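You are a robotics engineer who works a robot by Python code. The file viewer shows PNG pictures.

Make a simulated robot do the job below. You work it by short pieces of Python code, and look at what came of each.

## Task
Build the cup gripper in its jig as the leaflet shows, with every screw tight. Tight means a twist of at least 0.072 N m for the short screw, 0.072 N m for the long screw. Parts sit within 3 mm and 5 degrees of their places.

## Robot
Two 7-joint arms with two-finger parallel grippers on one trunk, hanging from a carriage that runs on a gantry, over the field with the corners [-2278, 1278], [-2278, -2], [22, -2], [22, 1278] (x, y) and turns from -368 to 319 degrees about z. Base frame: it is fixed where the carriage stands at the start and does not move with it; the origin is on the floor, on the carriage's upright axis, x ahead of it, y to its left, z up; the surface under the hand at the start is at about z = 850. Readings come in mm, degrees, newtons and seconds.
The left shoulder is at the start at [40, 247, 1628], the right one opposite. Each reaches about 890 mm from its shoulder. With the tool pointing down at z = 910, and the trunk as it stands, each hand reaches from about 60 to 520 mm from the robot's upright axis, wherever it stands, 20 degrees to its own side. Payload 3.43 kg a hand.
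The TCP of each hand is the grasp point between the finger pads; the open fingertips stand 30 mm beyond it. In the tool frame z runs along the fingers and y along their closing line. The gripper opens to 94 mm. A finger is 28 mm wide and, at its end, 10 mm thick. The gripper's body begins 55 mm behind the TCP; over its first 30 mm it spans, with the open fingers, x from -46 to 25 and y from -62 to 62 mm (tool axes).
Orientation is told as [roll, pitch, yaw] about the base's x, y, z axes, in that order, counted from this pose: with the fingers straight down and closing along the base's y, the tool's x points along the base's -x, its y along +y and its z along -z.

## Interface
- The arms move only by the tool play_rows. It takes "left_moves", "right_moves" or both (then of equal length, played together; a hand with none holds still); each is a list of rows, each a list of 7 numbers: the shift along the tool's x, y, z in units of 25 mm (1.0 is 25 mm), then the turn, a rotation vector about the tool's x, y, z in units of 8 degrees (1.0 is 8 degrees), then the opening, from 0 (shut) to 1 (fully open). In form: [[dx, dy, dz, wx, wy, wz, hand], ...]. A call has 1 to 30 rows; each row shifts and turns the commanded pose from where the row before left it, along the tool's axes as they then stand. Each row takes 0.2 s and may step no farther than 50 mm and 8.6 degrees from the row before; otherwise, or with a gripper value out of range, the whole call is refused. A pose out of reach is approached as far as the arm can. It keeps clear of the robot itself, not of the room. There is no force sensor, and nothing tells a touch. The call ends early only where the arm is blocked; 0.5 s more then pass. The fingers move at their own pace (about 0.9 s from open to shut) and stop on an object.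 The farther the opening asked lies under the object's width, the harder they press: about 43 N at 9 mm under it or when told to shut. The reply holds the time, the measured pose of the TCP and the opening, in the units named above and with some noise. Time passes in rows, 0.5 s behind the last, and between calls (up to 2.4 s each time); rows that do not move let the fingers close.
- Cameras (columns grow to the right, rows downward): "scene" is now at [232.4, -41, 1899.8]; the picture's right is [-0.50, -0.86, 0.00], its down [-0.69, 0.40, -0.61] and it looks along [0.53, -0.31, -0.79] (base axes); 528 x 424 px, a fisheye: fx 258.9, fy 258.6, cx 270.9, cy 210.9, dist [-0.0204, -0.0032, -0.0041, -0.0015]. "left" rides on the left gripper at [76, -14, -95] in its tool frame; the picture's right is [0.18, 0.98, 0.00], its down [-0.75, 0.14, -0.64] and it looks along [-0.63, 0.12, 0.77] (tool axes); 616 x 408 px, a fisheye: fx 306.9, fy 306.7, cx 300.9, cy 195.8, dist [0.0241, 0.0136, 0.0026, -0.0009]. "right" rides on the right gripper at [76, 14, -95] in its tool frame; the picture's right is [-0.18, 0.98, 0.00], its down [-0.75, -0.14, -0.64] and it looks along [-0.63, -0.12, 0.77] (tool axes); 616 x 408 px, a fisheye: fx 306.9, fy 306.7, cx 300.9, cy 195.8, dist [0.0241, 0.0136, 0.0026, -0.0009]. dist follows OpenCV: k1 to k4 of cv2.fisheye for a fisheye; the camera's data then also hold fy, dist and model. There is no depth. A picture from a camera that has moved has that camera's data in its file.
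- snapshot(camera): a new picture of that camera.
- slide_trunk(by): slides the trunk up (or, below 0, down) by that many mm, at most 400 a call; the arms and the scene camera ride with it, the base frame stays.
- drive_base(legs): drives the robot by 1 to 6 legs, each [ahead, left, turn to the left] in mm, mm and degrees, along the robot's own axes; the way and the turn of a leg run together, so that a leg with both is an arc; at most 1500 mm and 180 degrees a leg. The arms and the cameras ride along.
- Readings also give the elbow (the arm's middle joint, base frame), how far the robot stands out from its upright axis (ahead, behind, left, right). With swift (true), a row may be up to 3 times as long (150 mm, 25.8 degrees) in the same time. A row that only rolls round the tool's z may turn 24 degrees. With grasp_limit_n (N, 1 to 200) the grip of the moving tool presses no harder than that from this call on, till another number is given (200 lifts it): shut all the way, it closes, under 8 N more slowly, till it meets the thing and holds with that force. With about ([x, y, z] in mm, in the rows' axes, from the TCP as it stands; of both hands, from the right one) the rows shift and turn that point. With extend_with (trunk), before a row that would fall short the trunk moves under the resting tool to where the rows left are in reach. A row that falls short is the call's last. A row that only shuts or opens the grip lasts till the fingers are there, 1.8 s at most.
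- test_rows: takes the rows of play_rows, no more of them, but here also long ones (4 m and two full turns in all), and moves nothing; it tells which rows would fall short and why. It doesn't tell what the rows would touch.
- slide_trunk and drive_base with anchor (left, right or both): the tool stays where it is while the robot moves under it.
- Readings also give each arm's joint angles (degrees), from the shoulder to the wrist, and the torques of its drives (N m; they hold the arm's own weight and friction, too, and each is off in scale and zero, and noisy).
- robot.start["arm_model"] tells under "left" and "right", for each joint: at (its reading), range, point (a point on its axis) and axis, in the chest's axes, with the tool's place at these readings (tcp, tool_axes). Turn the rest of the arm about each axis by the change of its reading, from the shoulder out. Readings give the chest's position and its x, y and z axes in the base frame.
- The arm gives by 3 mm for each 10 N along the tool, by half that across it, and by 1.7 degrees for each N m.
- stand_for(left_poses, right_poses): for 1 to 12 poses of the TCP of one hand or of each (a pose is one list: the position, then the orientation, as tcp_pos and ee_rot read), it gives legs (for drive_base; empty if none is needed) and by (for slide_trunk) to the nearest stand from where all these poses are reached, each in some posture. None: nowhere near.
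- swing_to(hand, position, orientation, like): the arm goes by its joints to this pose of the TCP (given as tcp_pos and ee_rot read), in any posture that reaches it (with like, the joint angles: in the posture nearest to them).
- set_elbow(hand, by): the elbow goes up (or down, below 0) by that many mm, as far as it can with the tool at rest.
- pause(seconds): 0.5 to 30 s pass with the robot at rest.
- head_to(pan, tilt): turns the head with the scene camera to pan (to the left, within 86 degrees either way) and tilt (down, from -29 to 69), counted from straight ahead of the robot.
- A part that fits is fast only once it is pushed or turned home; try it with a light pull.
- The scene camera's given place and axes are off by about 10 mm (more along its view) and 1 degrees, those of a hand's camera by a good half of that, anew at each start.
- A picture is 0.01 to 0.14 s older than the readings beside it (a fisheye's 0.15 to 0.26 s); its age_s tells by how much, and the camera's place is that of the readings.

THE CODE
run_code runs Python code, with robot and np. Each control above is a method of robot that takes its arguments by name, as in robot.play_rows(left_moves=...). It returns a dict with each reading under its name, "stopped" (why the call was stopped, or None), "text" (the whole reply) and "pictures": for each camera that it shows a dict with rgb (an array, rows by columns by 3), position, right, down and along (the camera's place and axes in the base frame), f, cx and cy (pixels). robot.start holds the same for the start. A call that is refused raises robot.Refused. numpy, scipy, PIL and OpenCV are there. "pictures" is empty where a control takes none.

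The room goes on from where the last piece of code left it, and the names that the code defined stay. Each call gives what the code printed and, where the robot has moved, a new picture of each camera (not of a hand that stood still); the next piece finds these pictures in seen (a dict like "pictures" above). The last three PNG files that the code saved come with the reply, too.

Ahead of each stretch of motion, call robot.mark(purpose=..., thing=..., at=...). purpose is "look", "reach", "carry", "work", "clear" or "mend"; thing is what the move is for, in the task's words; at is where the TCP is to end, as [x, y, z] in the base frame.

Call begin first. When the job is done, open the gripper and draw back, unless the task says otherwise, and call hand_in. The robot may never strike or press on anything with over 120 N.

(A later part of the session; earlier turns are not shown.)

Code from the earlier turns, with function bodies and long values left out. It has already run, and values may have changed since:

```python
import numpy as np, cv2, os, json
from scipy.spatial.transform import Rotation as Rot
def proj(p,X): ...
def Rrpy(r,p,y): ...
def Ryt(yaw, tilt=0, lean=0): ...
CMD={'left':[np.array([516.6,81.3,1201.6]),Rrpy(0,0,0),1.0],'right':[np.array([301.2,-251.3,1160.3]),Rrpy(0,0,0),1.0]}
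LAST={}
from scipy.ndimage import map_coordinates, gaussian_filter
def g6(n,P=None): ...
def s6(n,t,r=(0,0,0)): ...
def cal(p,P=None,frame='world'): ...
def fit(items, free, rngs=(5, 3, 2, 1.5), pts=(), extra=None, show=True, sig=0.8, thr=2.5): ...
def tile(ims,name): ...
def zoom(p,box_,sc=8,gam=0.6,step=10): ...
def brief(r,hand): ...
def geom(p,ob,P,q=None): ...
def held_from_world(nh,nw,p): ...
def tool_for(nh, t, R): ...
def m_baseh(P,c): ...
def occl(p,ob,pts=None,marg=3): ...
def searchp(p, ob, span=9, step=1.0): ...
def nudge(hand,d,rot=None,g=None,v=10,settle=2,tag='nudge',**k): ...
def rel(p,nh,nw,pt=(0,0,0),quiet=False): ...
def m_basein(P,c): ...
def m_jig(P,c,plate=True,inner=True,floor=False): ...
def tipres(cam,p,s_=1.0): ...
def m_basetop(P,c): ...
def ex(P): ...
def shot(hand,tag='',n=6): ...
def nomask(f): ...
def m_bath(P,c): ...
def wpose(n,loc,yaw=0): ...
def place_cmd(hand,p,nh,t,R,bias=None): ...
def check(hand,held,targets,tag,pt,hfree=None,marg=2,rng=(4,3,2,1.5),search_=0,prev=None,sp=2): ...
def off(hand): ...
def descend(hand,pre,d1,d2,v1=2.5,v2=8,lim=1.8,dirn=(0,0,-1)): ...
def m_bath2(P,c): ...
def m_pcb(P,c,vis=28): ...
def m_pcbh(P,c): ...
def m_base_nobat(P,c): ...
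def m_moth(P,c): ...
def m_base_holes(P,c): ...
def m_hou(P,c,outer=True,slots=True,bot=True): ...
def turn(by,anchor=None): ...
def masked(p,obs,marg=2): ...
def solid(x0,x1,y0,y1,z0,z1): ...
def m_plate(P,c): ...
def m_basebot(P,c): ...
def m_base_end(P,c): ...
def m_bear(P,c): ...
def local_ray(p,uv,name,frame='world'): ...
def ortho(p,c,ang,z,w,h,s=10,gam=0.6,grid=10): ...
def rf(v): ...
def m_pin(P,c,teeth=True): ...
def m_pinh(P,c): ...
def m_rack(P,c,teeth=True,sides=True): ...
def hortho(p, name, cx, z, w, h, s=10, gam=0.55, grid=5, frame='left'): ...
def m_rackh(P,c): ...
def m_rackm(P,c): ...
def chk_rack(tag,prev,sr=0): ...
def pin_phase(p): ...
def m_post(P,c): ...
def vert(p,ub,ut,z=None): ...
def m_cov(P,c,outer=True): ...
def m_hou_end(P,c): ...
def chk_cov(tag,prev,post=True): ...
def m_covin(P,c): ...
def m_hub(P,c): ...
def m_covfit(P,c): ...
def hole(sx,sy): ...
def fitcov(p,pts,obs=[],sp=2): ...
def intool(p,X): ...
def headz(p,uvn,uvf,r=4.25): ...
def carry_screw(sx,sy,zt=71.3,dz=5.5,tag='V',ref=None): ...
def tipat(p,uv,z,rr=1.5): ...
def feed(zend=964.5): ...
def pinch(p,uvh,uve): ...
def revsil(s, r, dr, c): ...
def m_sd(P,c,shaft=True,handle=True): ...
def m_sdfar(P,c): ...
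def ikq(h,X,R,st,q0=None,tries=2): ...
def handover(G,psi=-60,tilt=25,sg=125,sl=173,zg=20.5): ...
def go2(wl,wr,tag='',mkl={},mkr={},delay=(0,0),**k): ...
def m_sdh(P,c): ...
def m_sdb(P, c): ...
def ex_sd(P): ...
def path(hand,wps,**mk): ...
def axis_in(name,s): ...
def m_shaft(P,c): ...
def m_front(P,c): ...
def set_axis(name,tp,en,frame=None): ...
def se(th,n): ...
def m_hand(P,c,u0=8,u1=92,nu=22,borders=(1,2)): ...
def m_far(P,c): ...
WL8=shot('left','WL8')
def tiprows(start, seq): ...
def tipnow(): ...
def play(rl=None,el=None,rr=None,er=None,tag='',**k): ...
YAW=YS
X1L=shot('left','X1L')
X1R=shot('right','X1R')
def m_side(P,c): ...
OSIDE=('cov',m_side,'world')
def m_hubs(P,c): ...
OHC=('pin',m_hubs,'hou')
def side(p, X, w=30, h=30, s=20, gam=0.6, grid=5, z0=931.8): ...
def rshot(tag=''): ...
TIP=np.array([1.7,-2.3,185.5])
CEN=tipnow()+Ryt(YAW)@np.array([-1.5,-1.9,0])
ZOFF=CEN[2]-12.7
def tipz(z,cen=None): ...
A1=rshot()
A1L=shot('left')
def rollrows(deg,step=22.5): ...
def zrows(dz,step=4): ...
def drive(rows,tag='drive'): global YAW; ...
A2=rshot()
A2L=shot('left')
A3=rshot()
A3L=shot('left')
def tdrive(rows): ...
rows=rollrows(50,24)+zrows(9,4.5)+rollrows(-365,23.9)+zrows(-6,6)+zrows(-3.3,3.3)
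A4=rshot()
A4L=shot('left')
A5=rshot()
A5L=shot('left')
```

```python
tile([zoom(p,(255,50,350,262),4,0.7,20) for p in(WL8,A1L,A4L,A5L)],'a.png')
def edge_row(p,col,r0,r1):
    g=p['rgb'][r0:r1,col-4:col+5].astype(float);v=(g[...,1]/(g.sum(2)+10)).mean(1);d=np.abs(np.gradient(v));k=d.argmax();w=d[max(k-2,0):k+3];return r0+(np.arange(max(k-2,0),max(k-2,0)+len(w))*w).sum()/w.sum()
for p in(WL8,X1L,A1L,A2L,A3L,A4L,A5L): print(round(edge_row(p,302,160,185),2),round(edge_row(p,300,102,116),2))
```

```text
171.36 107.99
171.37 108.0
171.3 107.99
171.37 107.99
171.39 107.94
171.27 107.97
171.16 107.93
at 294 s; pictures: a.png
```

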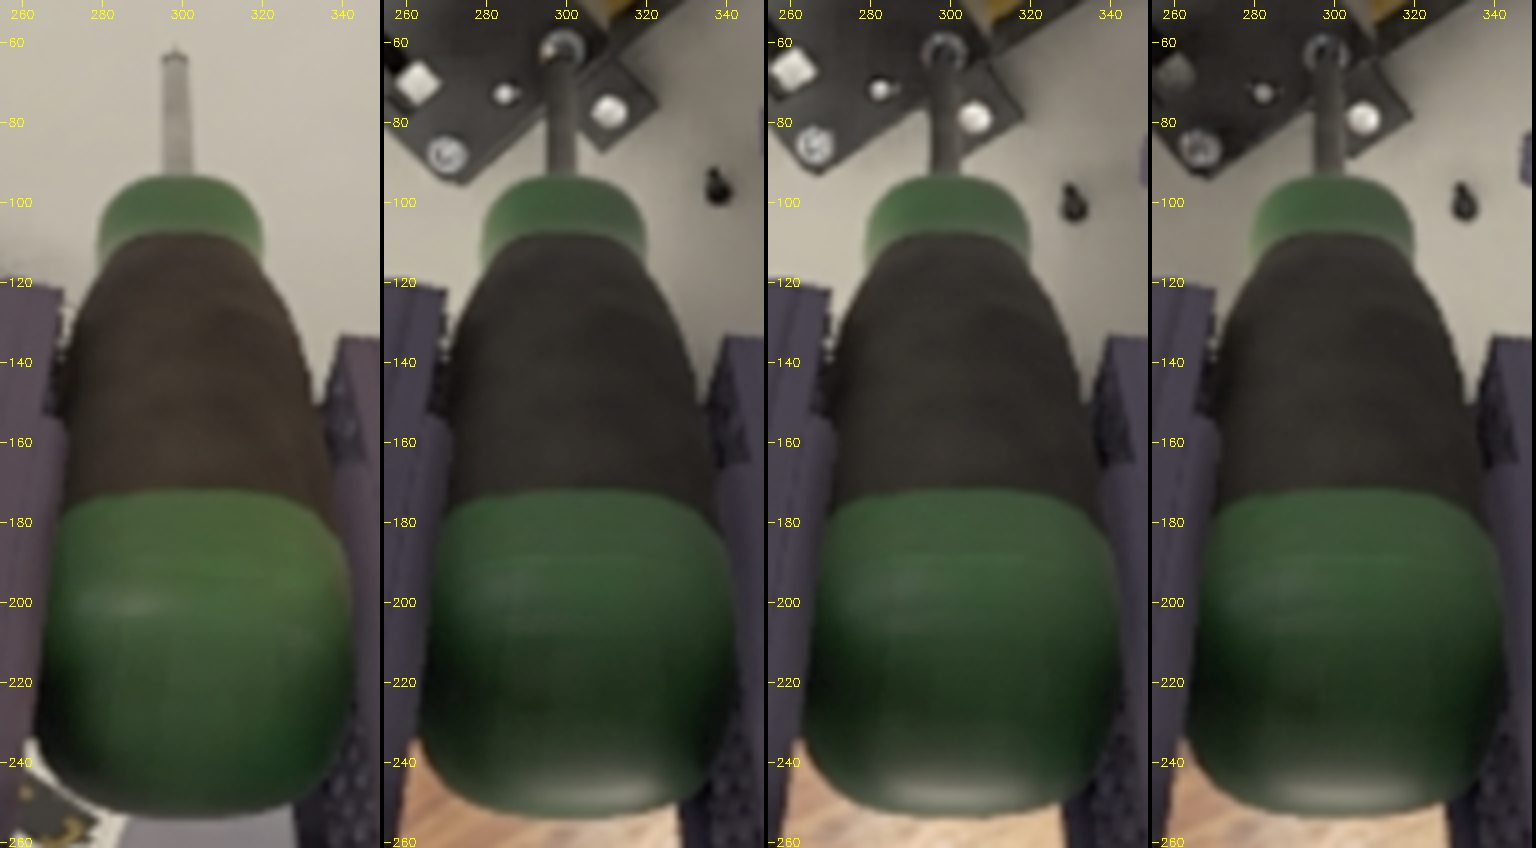

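```python
def rewind(back=365,deeper=0.7,lift=9.5):
    return drive(zrows(lift,5)+rollrows(-back,23.9)+zrows(-(lift-3.5),6.5)+zrows(-3.5-deeper,5))
rewind()
drive(rollrows(365,23))
A6=rshot()
tile([side(p,hole(-1,-1),20,30,20) for p in(X1R,A3,A5,A6)],'a.png')
```

```text
left t 298.9 pos [447.7, -121.0, 1117.1] rot [0.2, 0.0, 134.4] gap 29.9 | off [ 1.2 -0.9  2.5] [-0.1  0.1 -0.6] q [14, -1, -40, 82, 66, -99, 133] chest 1628.8
   tau [11.69, -4.52, -0.47, 6.44, 0.07, 0.28, 0.05]
   yaw 135.0 tip cmd z -2.5
left t 302.6 pos [447.8, -120.3, 1117.1] rot [0.0, -0.2, 129.5] gap 29.9 | off [ 1.3 -0.5  2.5] [ 0.2  0.1 -0.5] q [11, -10, -5, 81, -68, -100, -130] chest 1629.3
   tau [12.24, -5.09, -2.64, 7.46, 0.15, 0.05, -0.06]
   yaw -230.0 tip cmd z -2.5
at 303 s; pictures: scene, a.png
```

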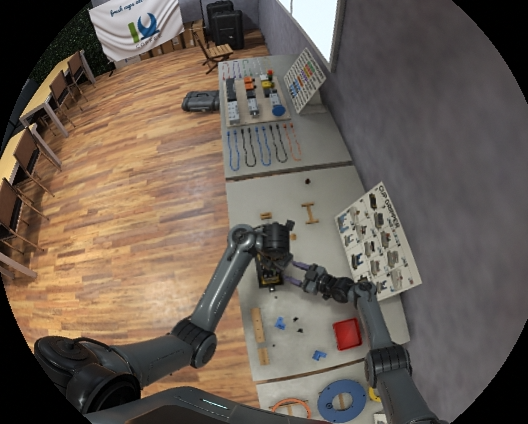

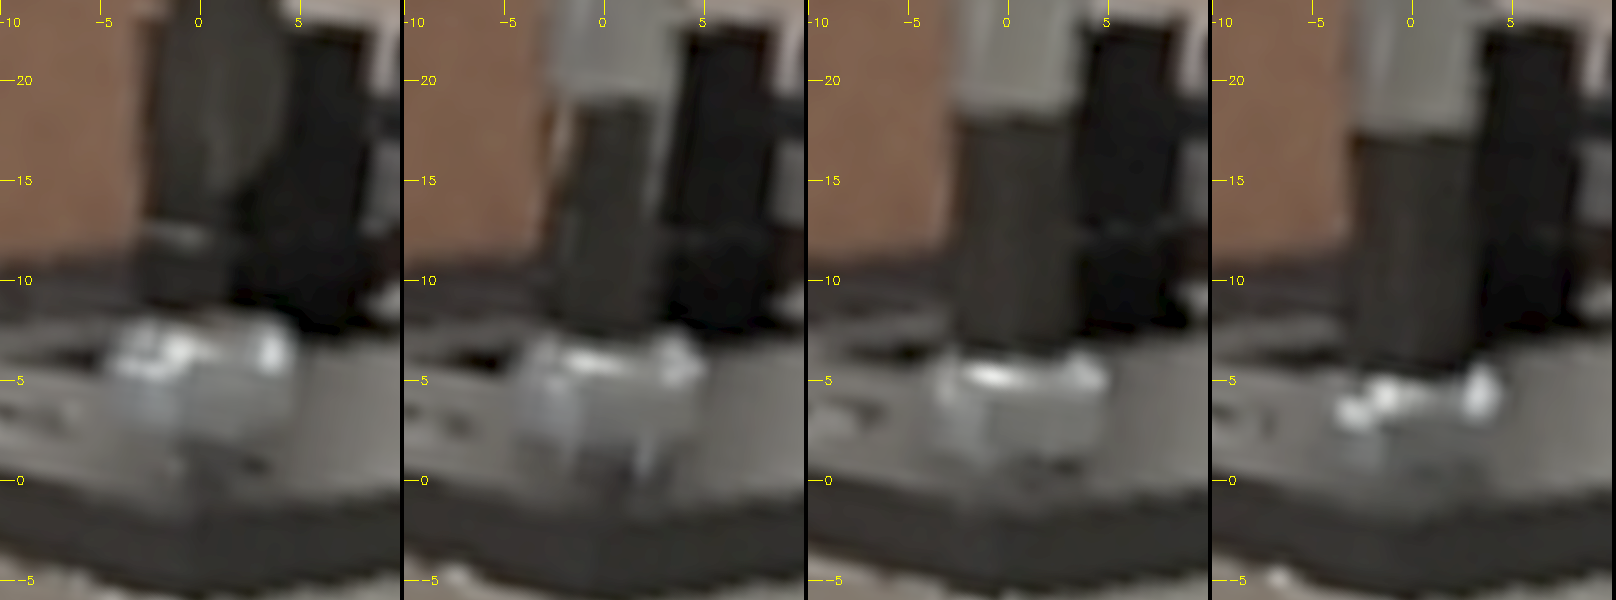

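```python
rewind()
drive(rollrows(250,23))
A7=rshot()
tile([side(p,hole(-1,-1),20,30,20) for p in(X1R,A5,A6,A7)],'a.png')
```

```text
left t 307.3 pos [447.7, -120.6, 1117.1] rot [0.1, -0.3, 134.8] gap 29.9 | off [ 1.2 -0.5  3.2] [ 0.1  0.3 -0.2] q [15, -1, -41, 81, 68, -100, 132] chest 1629.2
   tau [12.25, -4.35, 0.37, 7.32, 0.13, 0.37, -0.13]
   yaw 135.0 tip cmd z -3.2
left t 309.9 pos [449.8, -123.2, 1116.5] rot [0.1, 0.2, -115.4] gap 29.9 | off [-0.9 -1.   2.6] [ 0.1 -0.2 -0.4] q [8, -7, -12, 86, -42, -97, -35] chest 1629.1
   tau [12.08, -4.62, -1.41, 7.29, 0.12, 0.06, -0.08]
   yaw -115.0 tip cmd z -3.2
at 310 s; pictures: scene, left, a.png
```

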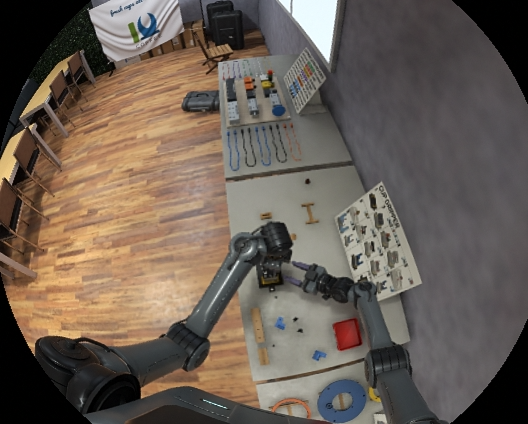

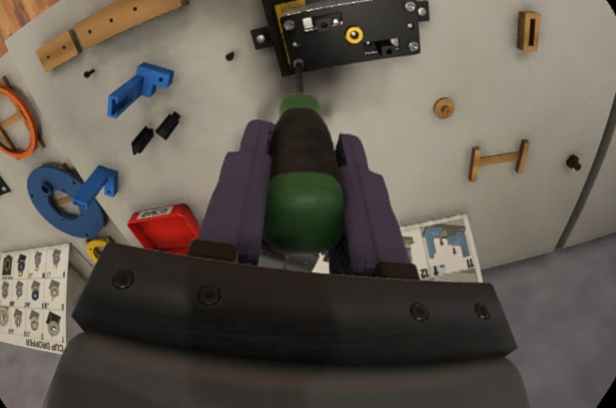

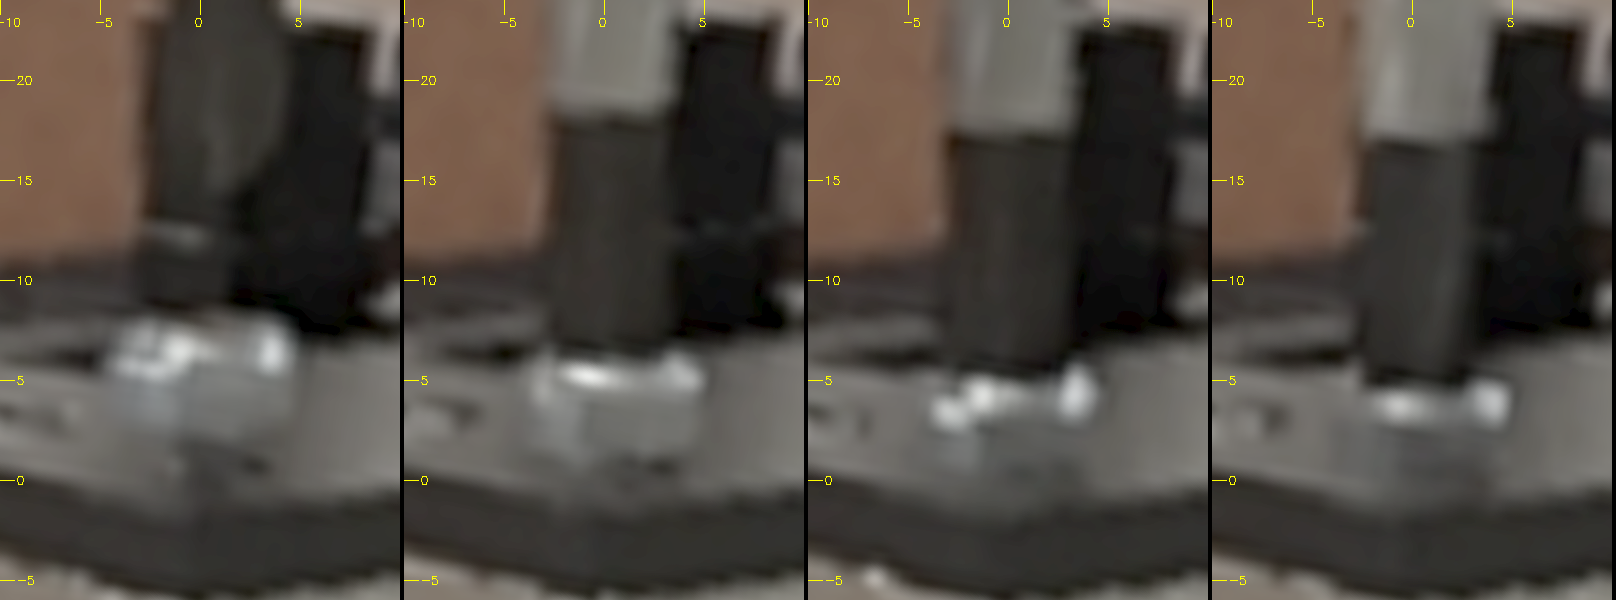

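```python
def lagdeg(): return float(Rot.from_matrix(Rrpy(*LAST['left_ee_rot'])@CMD['left'][1].T).as_rotvec(degrees=True)[2])
def snug(step=30,ymin=-250,thr=-0.25):
    while YAW-step>=ymin-1e-6:
        drive(rollrows(step,15 if step<=30 else 20))
        t7=LAST['left_joint torques'][6]
        if t7<thr or lagdeg()>0.5: return True
    return False
print(snug(33))
A8=rshot()
tile([side(p,hole(-1,-1),20,30,20) for p in(X1R,A6,A7,A8)],'a.png')
```

```text
left t 310.8 pos [449.4, -122.9, 1116.4] rot [0.0, -0.2, -148.4] gap 29.9 | off [ 0.3 -0.4  2.5] [-0.1  0.2 -0.4] q [11, -9, -7, 82, -60, -98, -54] chest 1629.5
   tau [10.51, -4.55, -1.98, 6.66, 0.11, -0.22, -0.05]
   yaw -148.0 tip cmd z -3.2
left t 311.6 pos [447.5, -121.7, 1116.8] rot [0.1, 0.0, 178.5] gap 29.9 | off [-0.1  0.2  2.9] [-0.1  0.  -0.5] q [12, -10, -5, 81, -69, -99, -80] chest 1628.8
   tau [12.14, -5.23, -2.5, 7.55, 0.2, -0.23, -0.05]
   yaw -181.0 tip cmd z -3.2
left t 312.4 pos [447.0, -120.6, 1115.0] rot [0.1, 0.4, 145.5] gap 29.9 | off [0.4 0.  1.1] [-0.3 -0.3 -0.5] q [11, -10, -5, 81, -69, -99, -113] chest 1629.5
   tau [12.15, -4.78, -2.34, 6.99, 0.1, -0.28, -0.12]
   yaw -214.0 tip cmd z -3.2
left t 313.3 pos [447.7, -119.2, 1116.0] rot [0.2, 0.2, 112.6] gap 29.9 | off [ 1.1 -0.2  2.1] [-0.3  0.1 -0.4] q [12, -10, -4, 81, -71, -100, -145] chest 1629.0
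   tau [11.82, -4.15, -2.14, 7.56, 0.16, -0.14, -0.01]
   yaw -247.0 tip cmd z -3.2
False
at 313 s; pictures: scene, left, a.png
```

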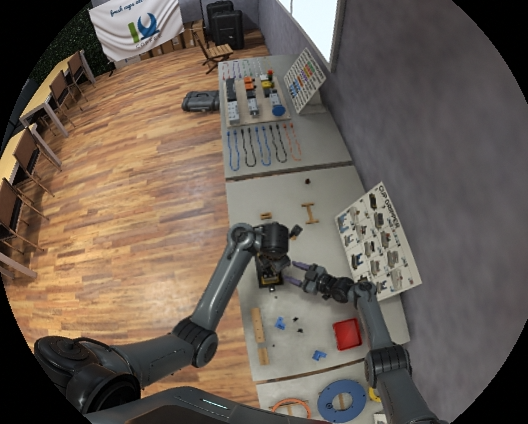

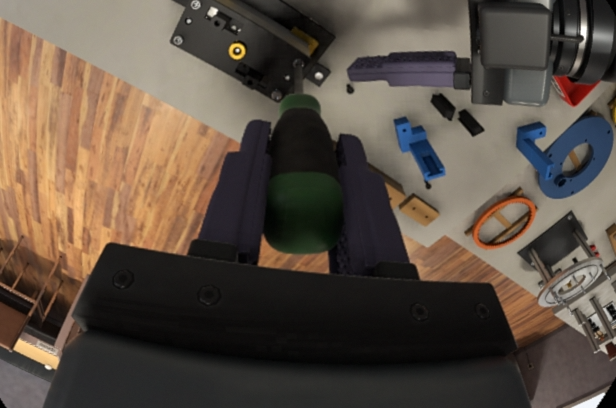

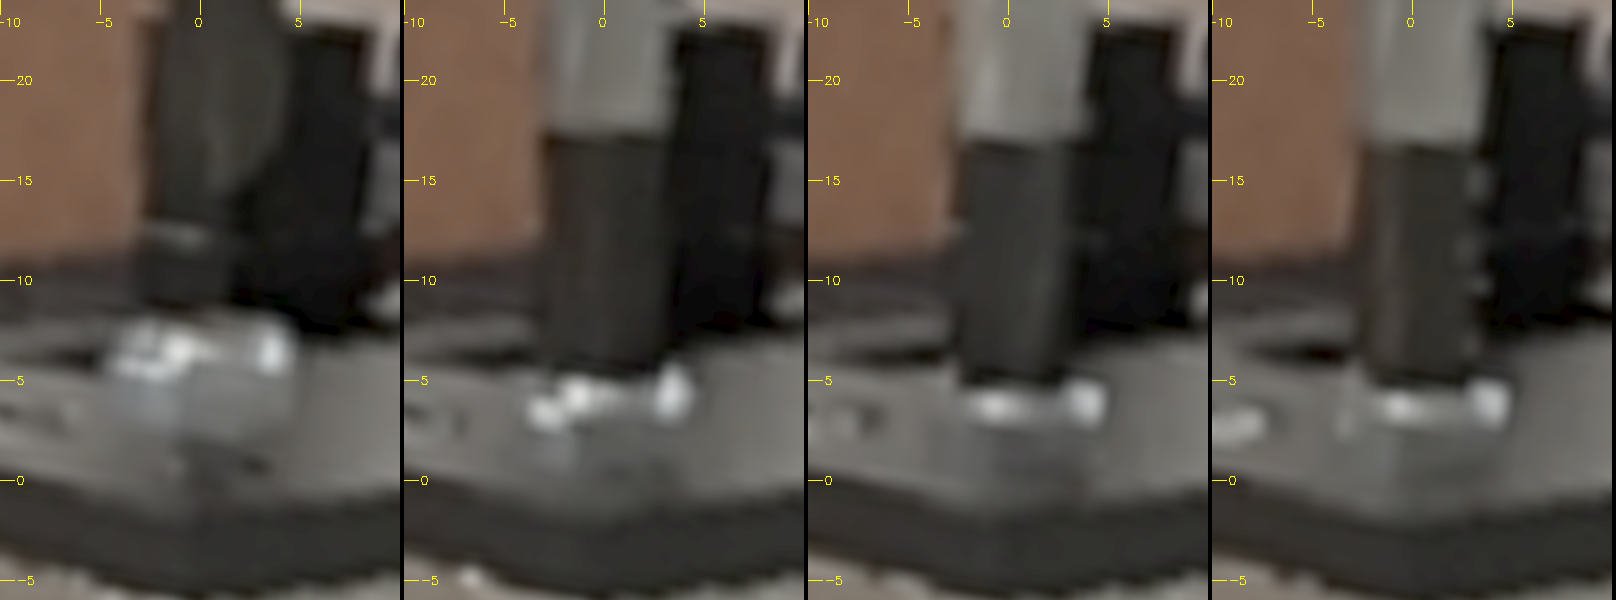

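```python
def stretch(im,lo,hi): return np.clip((im.astype(float)-lo)/(hi-lo)*255,0,255).astype(np.uint8)
A8b=rshot()
SEQ=[X1R,A2,A3,A5,A6,A7,A8]
tile([stretch(side(p,hole(-1,-1),14,16,18,gam=1),20,150) for p in SEQ],'a.png')
def zb(p,X,z0,z1,w=1.5,cx=0):
    q=cal(p);X=np.array(X,float);d=X-q['position'];d[2]=0;d/=np.linalg.norm(d);u=np.array([d[1],-d[0],0]);zs=np.arange(z0,z1,0.1)
    P=np.array([[X+u*(x+cx)+[0,0,z] for x in np.linspace(-w,w,7)] for z in zs]);uv=proj(q,P)
    return zs,map_coordinates(p['rgb'].astype(float).mean(2),[uv[...,1],uv[...,0]],order=1).mean(1)
for p in SEQ[1:]:
    zs,I=zb(p,hole(-1,-1),14,23,1.2);lo,hi=I[:8].mean(),I[-8:].mean();print(round(zs[-1]-((I-lo)/(hi-lo)).clip(0,1).sum()*.1,2),end=' ')
    zs,I=zb(p,hole(-1,-1),1.5,8.5,3);w=np.clip(I-np.percentile(I,60),0,None);print(round((zs*w).sum()/w.sum(),2))
d=np.abs(A8['rgb'].astype(int)-A7['rgb'].astype(int)).astype(np.uint8)
tile([cv2.resize(x[60:100,325:357],None,fx=14,fy=14,interpolation=cv2.INTER_NEAREST)[::-1,::-1] for x in(stretch(A6['rgb'],10,170),stretch(A7['rgb'],10,170),stretch(A8['rgb'],10,170),stretch(d,0,50))],'b.png')
```

```text
19.67 5.92
18.93 5.5
18.51 4.91
17.56 3.9
17.14 3.59
16.93 3.49
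at 313 s; pictures: a.png, b.png
```

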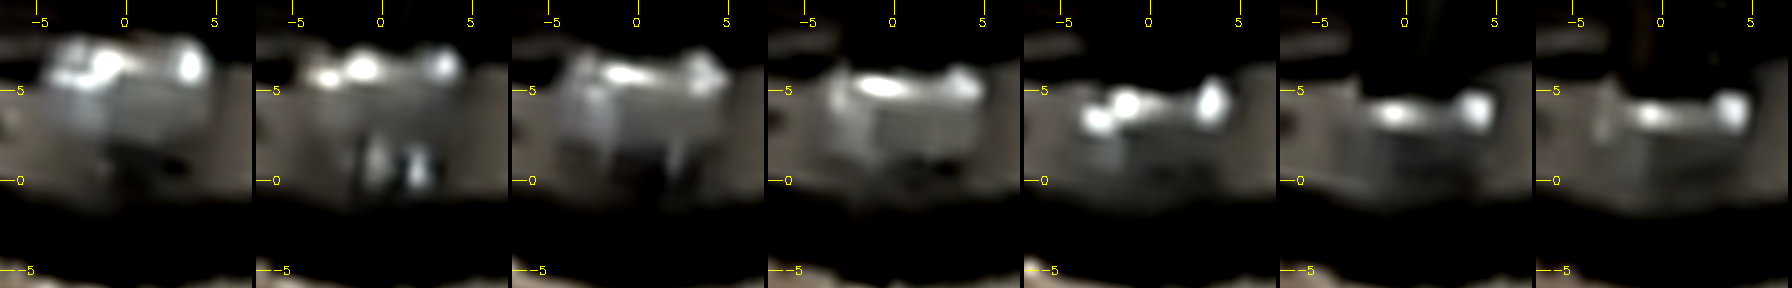

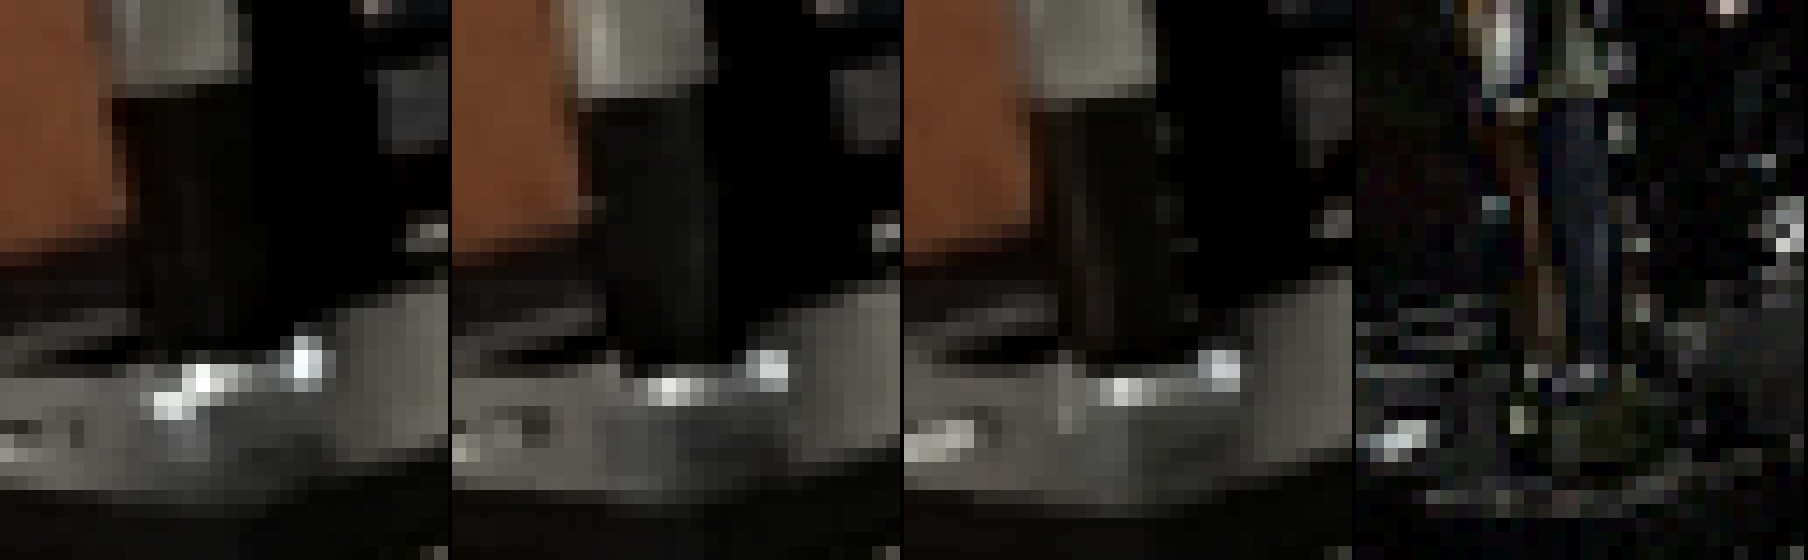

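```python
def rshot(tag='',ref=None):
    ref=ref or X1R
    p=shot('right',tag,8);p['T']=ref['T'];s6(p['id'],*g6(ref['id']))
    t,r=g6(p['id']);fit([(p,[OSIDE,OHC])],{p['id']+'.x':(t[0],.3),p['id']+'.y':(t[1],.3),p['id']+'.z':(t[2],1.)},rngs=(1.5,1.5),show=False);return p
def reg(p):
    t,r=g6(X1R['id']);fit([(p,[OSIDE,OHC])],{p['id']+'.x':(t[0],.3),p['id']+'.y':(t[1],.3),p['id']+'.z':(t[2],1.)},rngs=(1.5,1.5),show=False);return (g6(p['id'])[0]-t).round(2)
def bit(p,X,z0=14,z1=23):
    zs,I=zb(p,X,z0,z1,1.2);lo,hi=I[:8].mean(),I[-8:].mean();return round(zs[-1]-((I-lo)/(hi-lo)).clip(0,1).sum()*.1,2)
for p in SEQ[1:]: print(reg(p),bit(p,hole(-1,-1)))
rewind(back=365,deeper=0.7)
A9=rshot();print('bit',bit(A9,hole(-1,-1)))
for i in range(4):
    drive(rollrows(45,15));p=rshot();print('bit',bit(p,hole(-1,-1)),'lag',round(lagdeg(),2))
    if LAST['left_joint torques'][6]<-0.25 or lagdeg()>0.3: break
A10=p
tile([side(p,hole(-1,-1),20,30,20) for p in(A7,A8,A9,A10)],'a.png')
```

```text
[-0.13  0.17 -0.2 ] 19.45
[-0.19  0.24 -0.05] 18.95
[-0.2   0.24 -0.28] 18.2
[-0.11  0.13 -0.21] 17.33
[-0.19  0.25 -0.21] 16.95
[-0.18  0.23 -0.32] 16.6
left t 318.0 pos [448.0, -119.2, 1116.0] rot [0.3, 0.0, 117.9] gap 29.9 | off [1.5 0.  2.8] [-0.1  0.3 -0.1] q [15, -2, -40, 81, 69, -99, 114] chest 1629.6
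   tau [10.93, -5.15, -0.3, 7.32, 0.31, 0.36, -0.04]
   yaw 118.0 tip cmd z -3.9
bit 17.2
left t 319.2 pos [449.8, -117.1, 1116.8] rot [0.5, 0.0, 73.1] gap 29.9 | off [2.2 0.3 3.6] [0.1 0.5 0.1] q [11, -1, -36, 85, 48, -98, 85] chest 1629.5
   tau [11.2, -4.26, -0.66, 7.29, -0.02, 0.47, -0.06]
   yaw 73.0 tip cmd z -3.9
bit 16.7 lag 0.1
left t 320.3 pos [451.2, -116.1, 1116.6] rot [-0.1, 0.1, 28.0] gap 29.9 | off [1.4 0.7 3.4] [-0.1  0.   0. ] q [8, -1, -30, 89, 28, -97, 55] chest 1629.5
   tau [10.42, -4.38, -0.77, 7.08, 0.02, 0.32, -0.16]
   yaw 28.0 tip cmd z -3.9
bit 16.72 lag 0.0
left t 321.3 pos [450.8, -119.1, 1116.7] rot [0.3, 0.0, -16.9] gap 29.9 | off [-0.8 -1.1  3.5] [ 0.3 -0.1  0.1] q [7, -2, -26, 89, 8, -97, 26] chest 1629.5
   tau [10.05, -4.57, -1.0, 7.42, -0.07, 0.19, -0.24]
   yaw -17.0 tip cmd z -3.9
bit 16.74 lag 0.1
left t 322.4 pos [452.1, -120.5, 1115.5] rot [0.1, 0.2, -61.9] gap 29.9 | off [-0.1 -0.4  2.3] [0.2 0.  0.1] q [7, -4, -20, 89, -12, -97, -4] chest 1629.5
   tau [9.48, -3.78, -0.68, 7.45, -0.26, 0.43, -0.4]
   yaw -62.0 tip cmd z -3.9
bit 16.69 lag 0.1
at 322 s; pictures: scene, left, a.png
```

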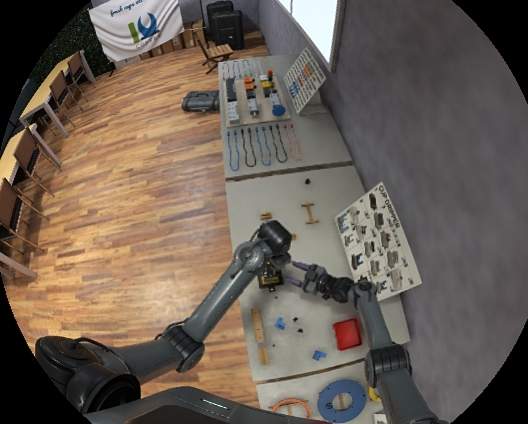

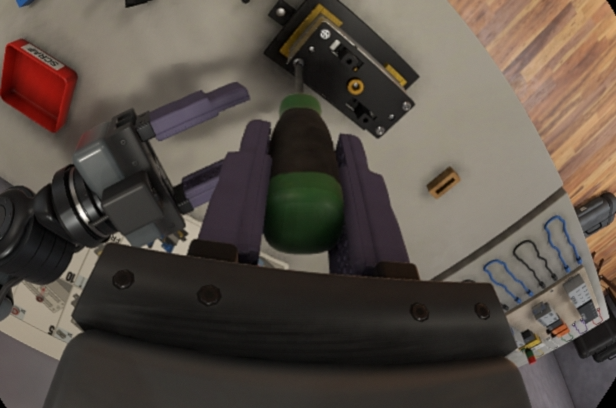

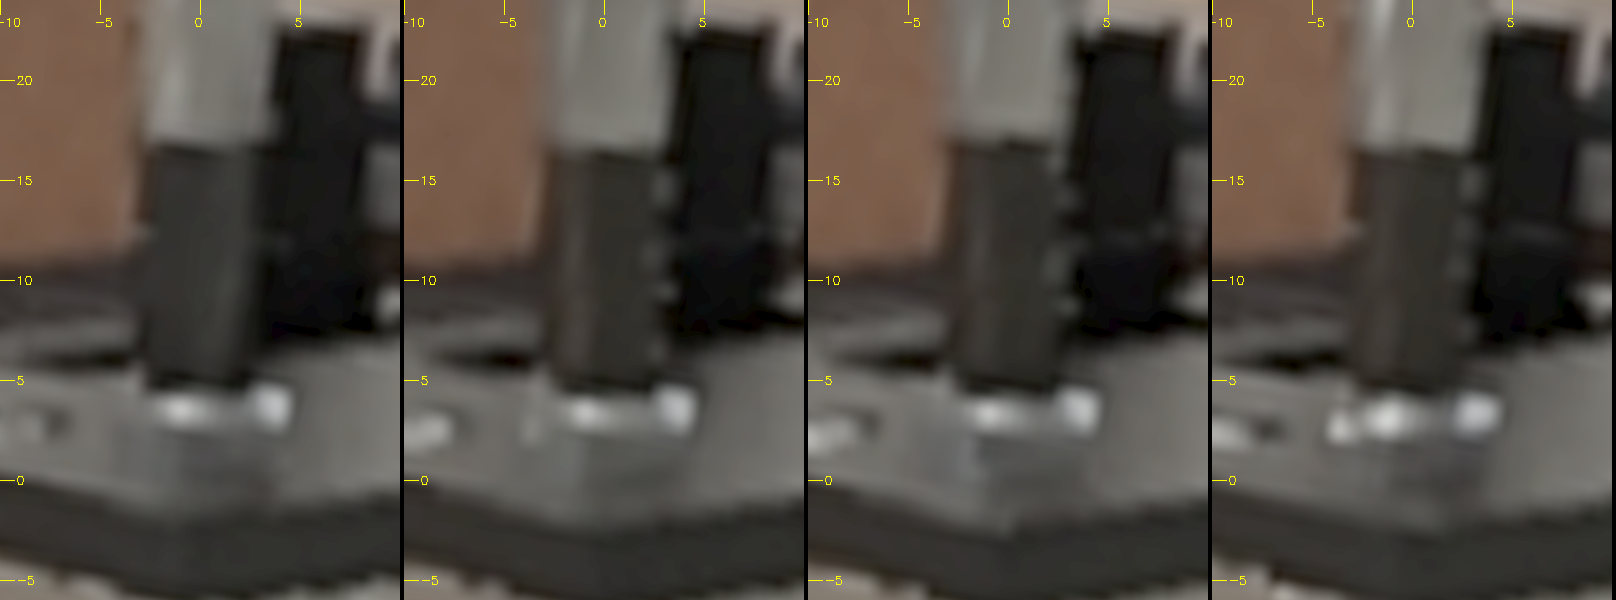

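```python
DCEN=CEN-hole(-1,-1);DCEN[2]=0;print(DCEN)
def hop(X,zh=10,zt=31,ys=150,thing='long screw'):
    # lift out, cross over at height zt while winding back, hover at zh (heights over the cover, as commanded)
    global YAW,CEN
    P0=tipnow();z0=P0[2]-ZOFF;C1=np.array([X[0],X[1],0.])+DCEN;y0=YAW
    robot.mark(purpose='carry',thing='screwdriver',at=[float(X[0]),float(X[1]),float(ZOFF+zh+TIP[2])])
    def at(f,z): return np.array([*(P0[:2]+(C1[:2]-P0[:2])*f),ZOFF+z])
    seq=[(at(0,z0+3),Ryt(y0+2)),(at(0,z0+9),Ryt(y0+2)),(at(0,z0+13),Ryt(y0+2))];y0+=2
    n=max(7,int(np.ceil((ys-y0)/23.5+1.2)));wt=np.array([.6]+[1.]*(n-3)+[.8,.4]);cum=np.cumsum(wt)/wt.sum()
    sm=lambda x:(lambda x:x*x*(3-2*x))(np.clip(x,0,1))
    for c in cum:
        z=z0+13+(zt-z0-13)*sm(c/0.22) if c<0.5 else zt+(zh+2-zt)*sm((c-0.76)/0.24)
        seq.append((at(sm((c-0.12)/0.72),z),Ryt(y0+(ys-y0)*c)))
    seq+=[(at(1,zh),Ryt(ys))]*2
    rl,el=tiprows(CMD['left'],seq);t=robot.test_rows(left_moves=rl)['text'];assert 'every row is in reach' in t,t
    assert max(np.linalg.norm(r[3:6]) for r in rl)*8<25.7
    play(rl,el,tag='hop',swift=True);YAW=ys;CEN=at(1,0)
    return shot('left'),rshot()
B0L,B0=hop(hole(1,1))
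tile([zoom(B0L,(268,35,338,105),10,0.6),side(B0,hole(1,1),24,40,15),side(B0,hole(-1,-1),24,40,15)],'a.png')
```

```text
[0.75842666 2.11536971 0.        ]
left t 325.7 pos [551.5, -84.7, 1128.3] rot [-0.1, 0.0, 149.8] gap 29.9 | off [ 0.8 -0.   1.2] [ 0.1 -0.1 -0.2] q [24, -4, -24, 69, 68, -96, 131] chest 1629.2
   tau [17.84, -3.53, -0.97, 8.81, 0.1, 0.04, -0.1]
at 326 s; pictures: scene, left, a.png
```

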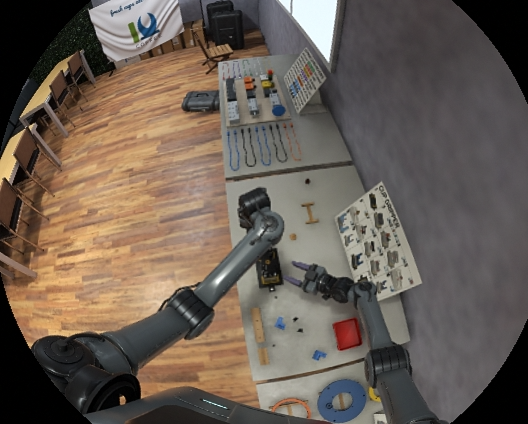

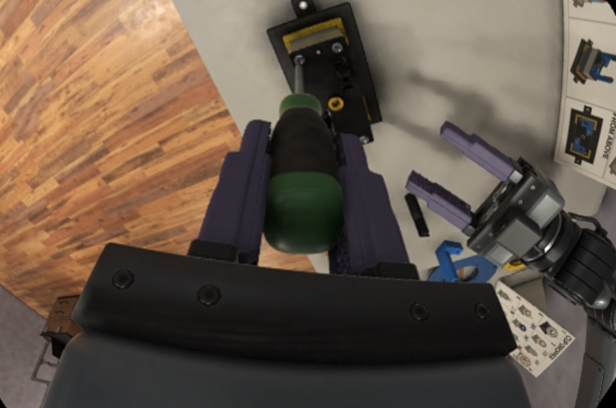

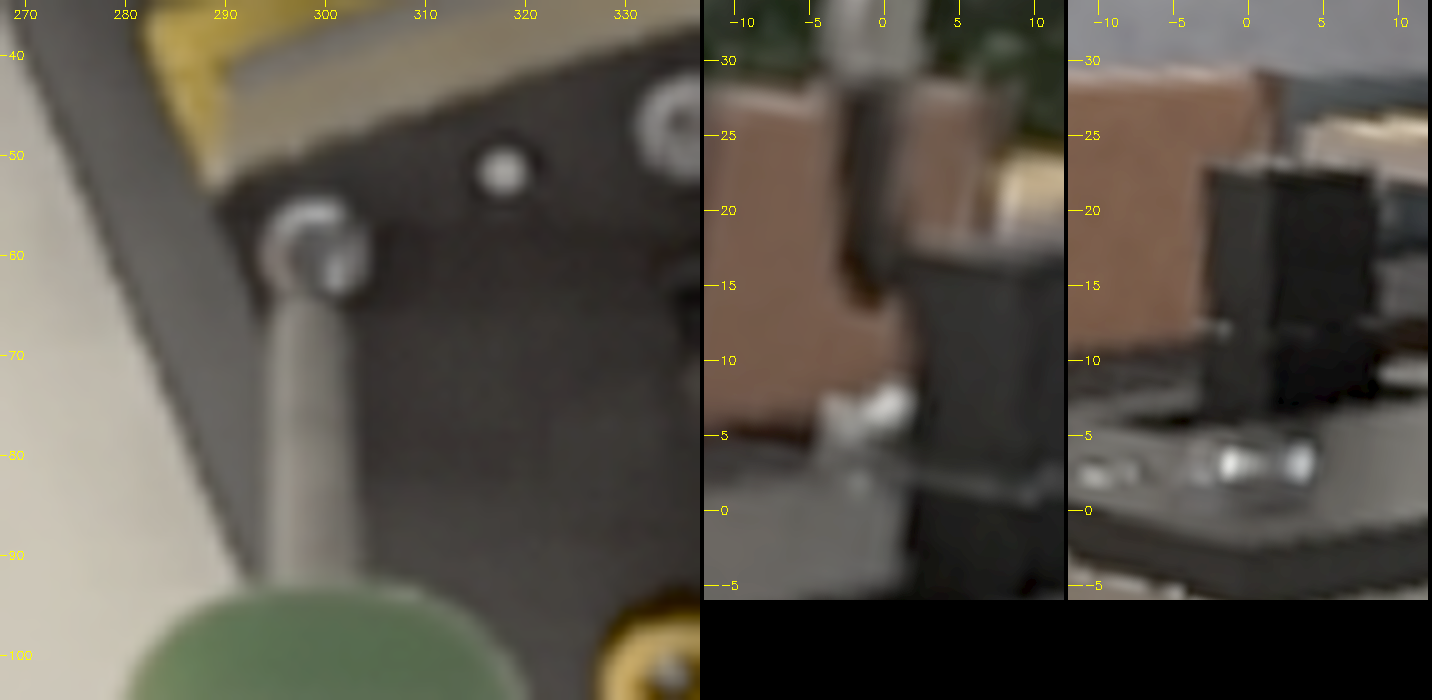

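```python
def centre(pL,uv,above):
    # above: how far the tip is over its engaged place
    d=tipat(pL,uv,182+above,0)-tipat(pL,(298.6,63.7),182,0);d[2]=0;w=CMD['left'][1]@d;print('shift in tool',d.round(2));return w
def engage(w,zp=-1.5,thing='long screw'):
    global CEN
    CEN=CEN+w;P=tipnow();z0=P[2]-ZOFF
    robot.mark(purpose='work',thing=thing,at=[float(CEN[0]),float(CEN[1]),float(ZOFF+zp+TIP[2])])
    rl,el=tiprows(CMD['left'],[(tipz(z),Ryt(YAW)) for z in(z0-1.5,zp+6,zp+2.5,zp)])
    play(rl,el)
engage(centre(B0L,(299.2,59.7),10))
H=hole(1,1);p=rshot();print('bit',bit(p,H,15,25));B1=p;B1L=shot('left')
drive(rollrows(395,23));B2=rshot();print('bit',bit(B2,H,15,25))
tile([zoom(B1L,(278,45,318,85),15,0.6),side(B1,H,24,30,20),side(B2,H,24,30,20)],'a.png')
```

```text
shift in tool [1.21 0.27 0.  ]
left t 326.8 pos [553.5, -86.7, 1119.4] rot [-0.1, -0.6, 149.6] gap 29.9 | off [ 1.9 -1.2  3.8] [ 0.4  0.5 -0.4] q [24, -6, -22, 66, 66, -94, 131] chest 1629.4
   tau [14.89, -3.39, -1.61, 6.85, 0.19, 0.36, -0.07]
bit 20.71
left t 330.9 pos [552.1, -84.1, 1120.1] rot [0.0, -0.1, 115.1] gap 29.9 | off [ 0.7 -0.3  4.5] [0.1 0.  0.1] q [26, -2, -1, 64, -74, -92, -144] chest 1629.2
   tau [16.34, -1.49, -0.61, 7.26, 0.18, 0.32, -0.06]
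   yaw -245.0 tip cmd z -1.5
bit 19.39
at 331 s; pictures: scene, left, a.png
```

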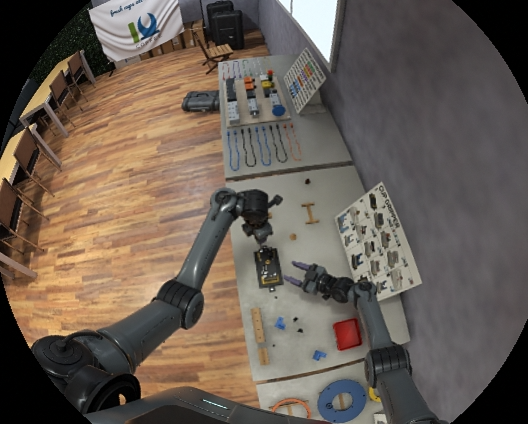

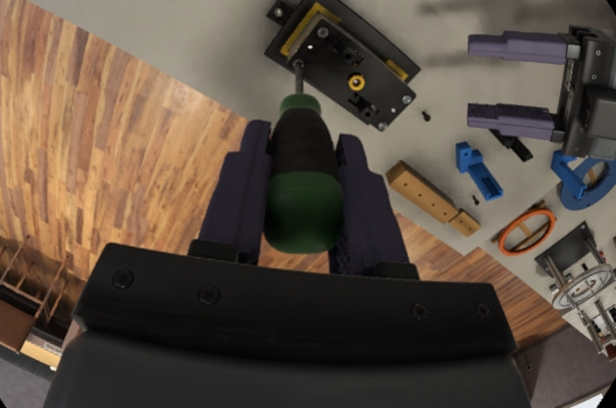

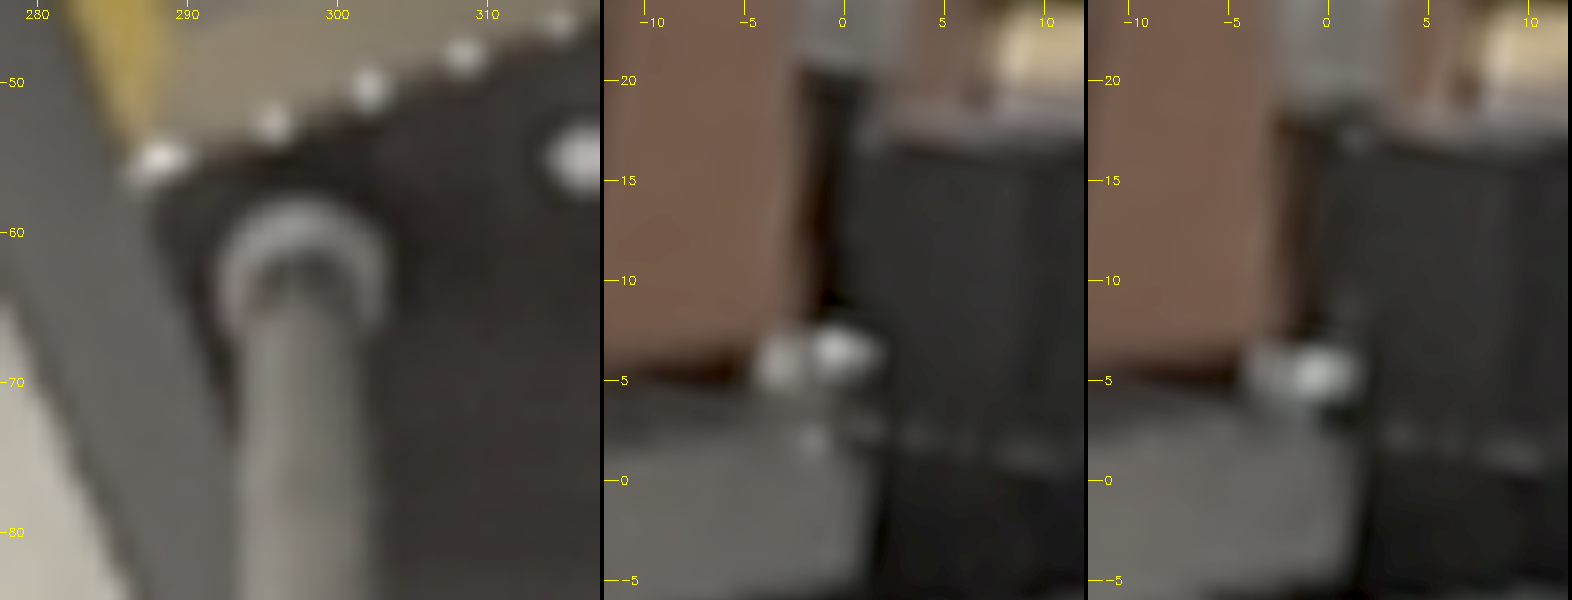

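```python
def t7(): return LAST['left_joint torques'][6]
def strokes(H,n,zr=(13,23)):
    for i in range(n):
        rewind();drive(rollrows(365,23));p=rshot();print('  >> bit',bit(p,H,*zr),'t7',t7())
        if t7()<-0.2: return p,True
    return p,False
def finish(H,first=60,back=185,step=30,thr=-0.26,zr=(13,23)):
    rewind(back=back,deeper=0.3);drive(rollrows(first,20));print('  >> t7',t7())
    while t7()>thr and YAW-step>=-252:
        drive(rollrows(step,15));print('  >> t7',t7())
    p=rshot();print('  >> bit',bit(p,H,*zr));return p
B3,done=strokes(H,3)
B4=finish(H) if not done else B3
tile([side(p,H,24,30,20) for p in(B2,B3,B4)],'a.png')
```

```text
left t 335.5 pos [552.7, -84.1, 1119.5] rot [0.4, 0.0, 119.8] gap 29.9 | off [ 1.3 -0.1  4.6] [-0.2  0.3 -0.2] q [23, -7, -20, 67, 68, -93, 98] chest 1629.6
   tau [15.37, -3.61, -1.31, 7.29, 0.08, 0.64, 0.0]
   yaw 120.0 tip cmd z -2.2
left t 339.2 pos [551.7, -85.2, 1117.2] rot [0.1, 0.0, 114.8] gap 30.2 | off [ 0.3 -1.4  2.3] [-0.   0.1 -0.2] q [26, -2, -1, 64, -74, -91, -145] chest 1629.0
   tau [16.39, -0.75, -1.51, 7.15, 0.19, 0.14, -0.11]
   yaw -245.0 tip cmd z -2.2
  >> bit 18.03 t7 -0.11
left t 343.7 pos [551.8, -84.8, 1117.2] rot [0.3, 0.0, 119.9] gap 30.2 | off [ 0.4 -0.8  3. ] [-0.1  0.3 -0.1] q [23, -6, -20, 68, 66, -93, 101] chest 1629.7
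   tau [14.7, -3.69, -0.56, 7.13, 0.23, 0.59, 0.01]
   yaw 120.0 tip cmd z -2.9
left t 347.3 pos [553.3, -84.5, 1117.1] rot [0.4, 0.0, 114.8] gap 30.2 | off [ 1.9 -0.7  2.9] [-0.2  0.4 -0.2] q [26, -2, -1, 64, -74, -91, -144] chest 1629.2
   tau [16.32, -0.77, -0.95, 7.54, 0.31, -0.02, -0.01]
   yaw -245.0 tip cmd z -2.9
  >> bit 17.66 t7 -0.01
left t 351.5 pos [553.1, -86.6, 1118.4] rot [0.5, -0.2, 119.8] gap 30.2 | off [ 1.7 -2.6  4.9] [-0.1  0.5 -0.2] q [23, -7, -20, 67, 66, -92, 100] chest 1629.0
   tau [15.01, -2.91, -1.26, 7.01, 0.04, 0.41, 0.01]
   yaw 120.0 tip cmd z -3.6
left t 355.2 pos [551.5, -84.1, 1116.4] rot [-0.1, 0.1, 114.9] gap 30.2 | off [ 0.1 -0.3  2.9] [-0.  -0.1 -0.1] q [26, -1, -2, 65, -73, -90, -144] chest 1627.4
   tau [16.59, -1.29, -0.95, 7.37, 0.24, 0.06, -0.08]
   yaw -245.0 tip cmd z -3.6
  >> bit 17.0 t7 -0.08
left t 357.9 pos [559.4, -85.6, 1119.5] rot [0.1, 0.3, -60.2] gap 30.2 | off [ 2.4 -0.9  6.3] [ 0.3  0.1 -0.2] q [17, -3, -13, 77, 8, -94, -30] chest 1627.2
   tau [13.08, -2.42, -1.5, 5.87, 0.12, 0.48, 0.04]
   yaw -60.0 tip cmd z -3.9
left t 359.0 pos [558.2, -86.5, 1118.8] rot [0.3, 0.1, -120.0] gap 30.2 | off [2.9 0.5 5.6] [-0.1 -0.3 -0. ] q [18, -4, -7, 76, -21, -94, -66] chest 1626.9
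   tau [11.19, -1.71, -1.75, 6.09, 0.01, -0.04, 0.01]
   yaw -120.0 tip cmd z -3.9
  >> t7 0.01
left t 359.9 pos [557.6, -87.5, 1118.5] rot [0.2, 0.0, -149.7] gap 30.2 | off [ 3.7 -0.3  5.3] [-0.2 -0.1  0.3] q [18, -4, -4, 75, -31, -94, -88] chest 1626.8
   tau [10.93, -2.37, -2.18, 5.82, 0.05, 0.23, -0.08]
   yaw -150.0 tip cmd z -3.9
  >> t7 -0.08
left t 360.7 pos [554.1, -87.8, 1119.1] rot [-0.3, 0.4, 180.0] gap 30.2 | off [ 1.6 -1.1  5.9] [ 0.3 -0.4  0. ] q [20, -4, -3, 72, -46, -94, -105] chest 1626.8
   tau [11.53, -1.12, -1.35, 5.44, 0.07, 0.15, -0.06]
   yaw -180.0 tip cmd z -3.9
  >> t7 -0.06
left t 361.7 pos [554.4, -87.0, 1118.6] rot [0.1, 0.4, 149.8] gap 30.2 | off [ 2.8 -1.5  5.4] [-0.3 -0.3 -0.2] q [22, -3, -1, 70, -59, -93, -124] chest 1626.9
   tau [13.22, -1.95, -1.19, 5.92, -0.02, -0.08, -0.04]
   yaw -210.0 tip cmd z -3.9
  >> t7 -0.04
left t 362.5 pos [553.1, -86.2, 1119.1] rot [-0.4, 0.2, 120.0] gap 30.2 | off [ 1.7 -2.2  5.9] [ 0.  -0.4  0. ] q [26, -2, -2, 65, -73, -91, -139] chest 1626.9
   tau [13.23, -0.09, -0.6, 5.65, 0.22, -0.22, -0.04]
   yaw -240.0 tip cmd z -3.9
  >> t7 -0.04
  >> bit 19.17
at 362 s; pictures: scene, left, a.png
```

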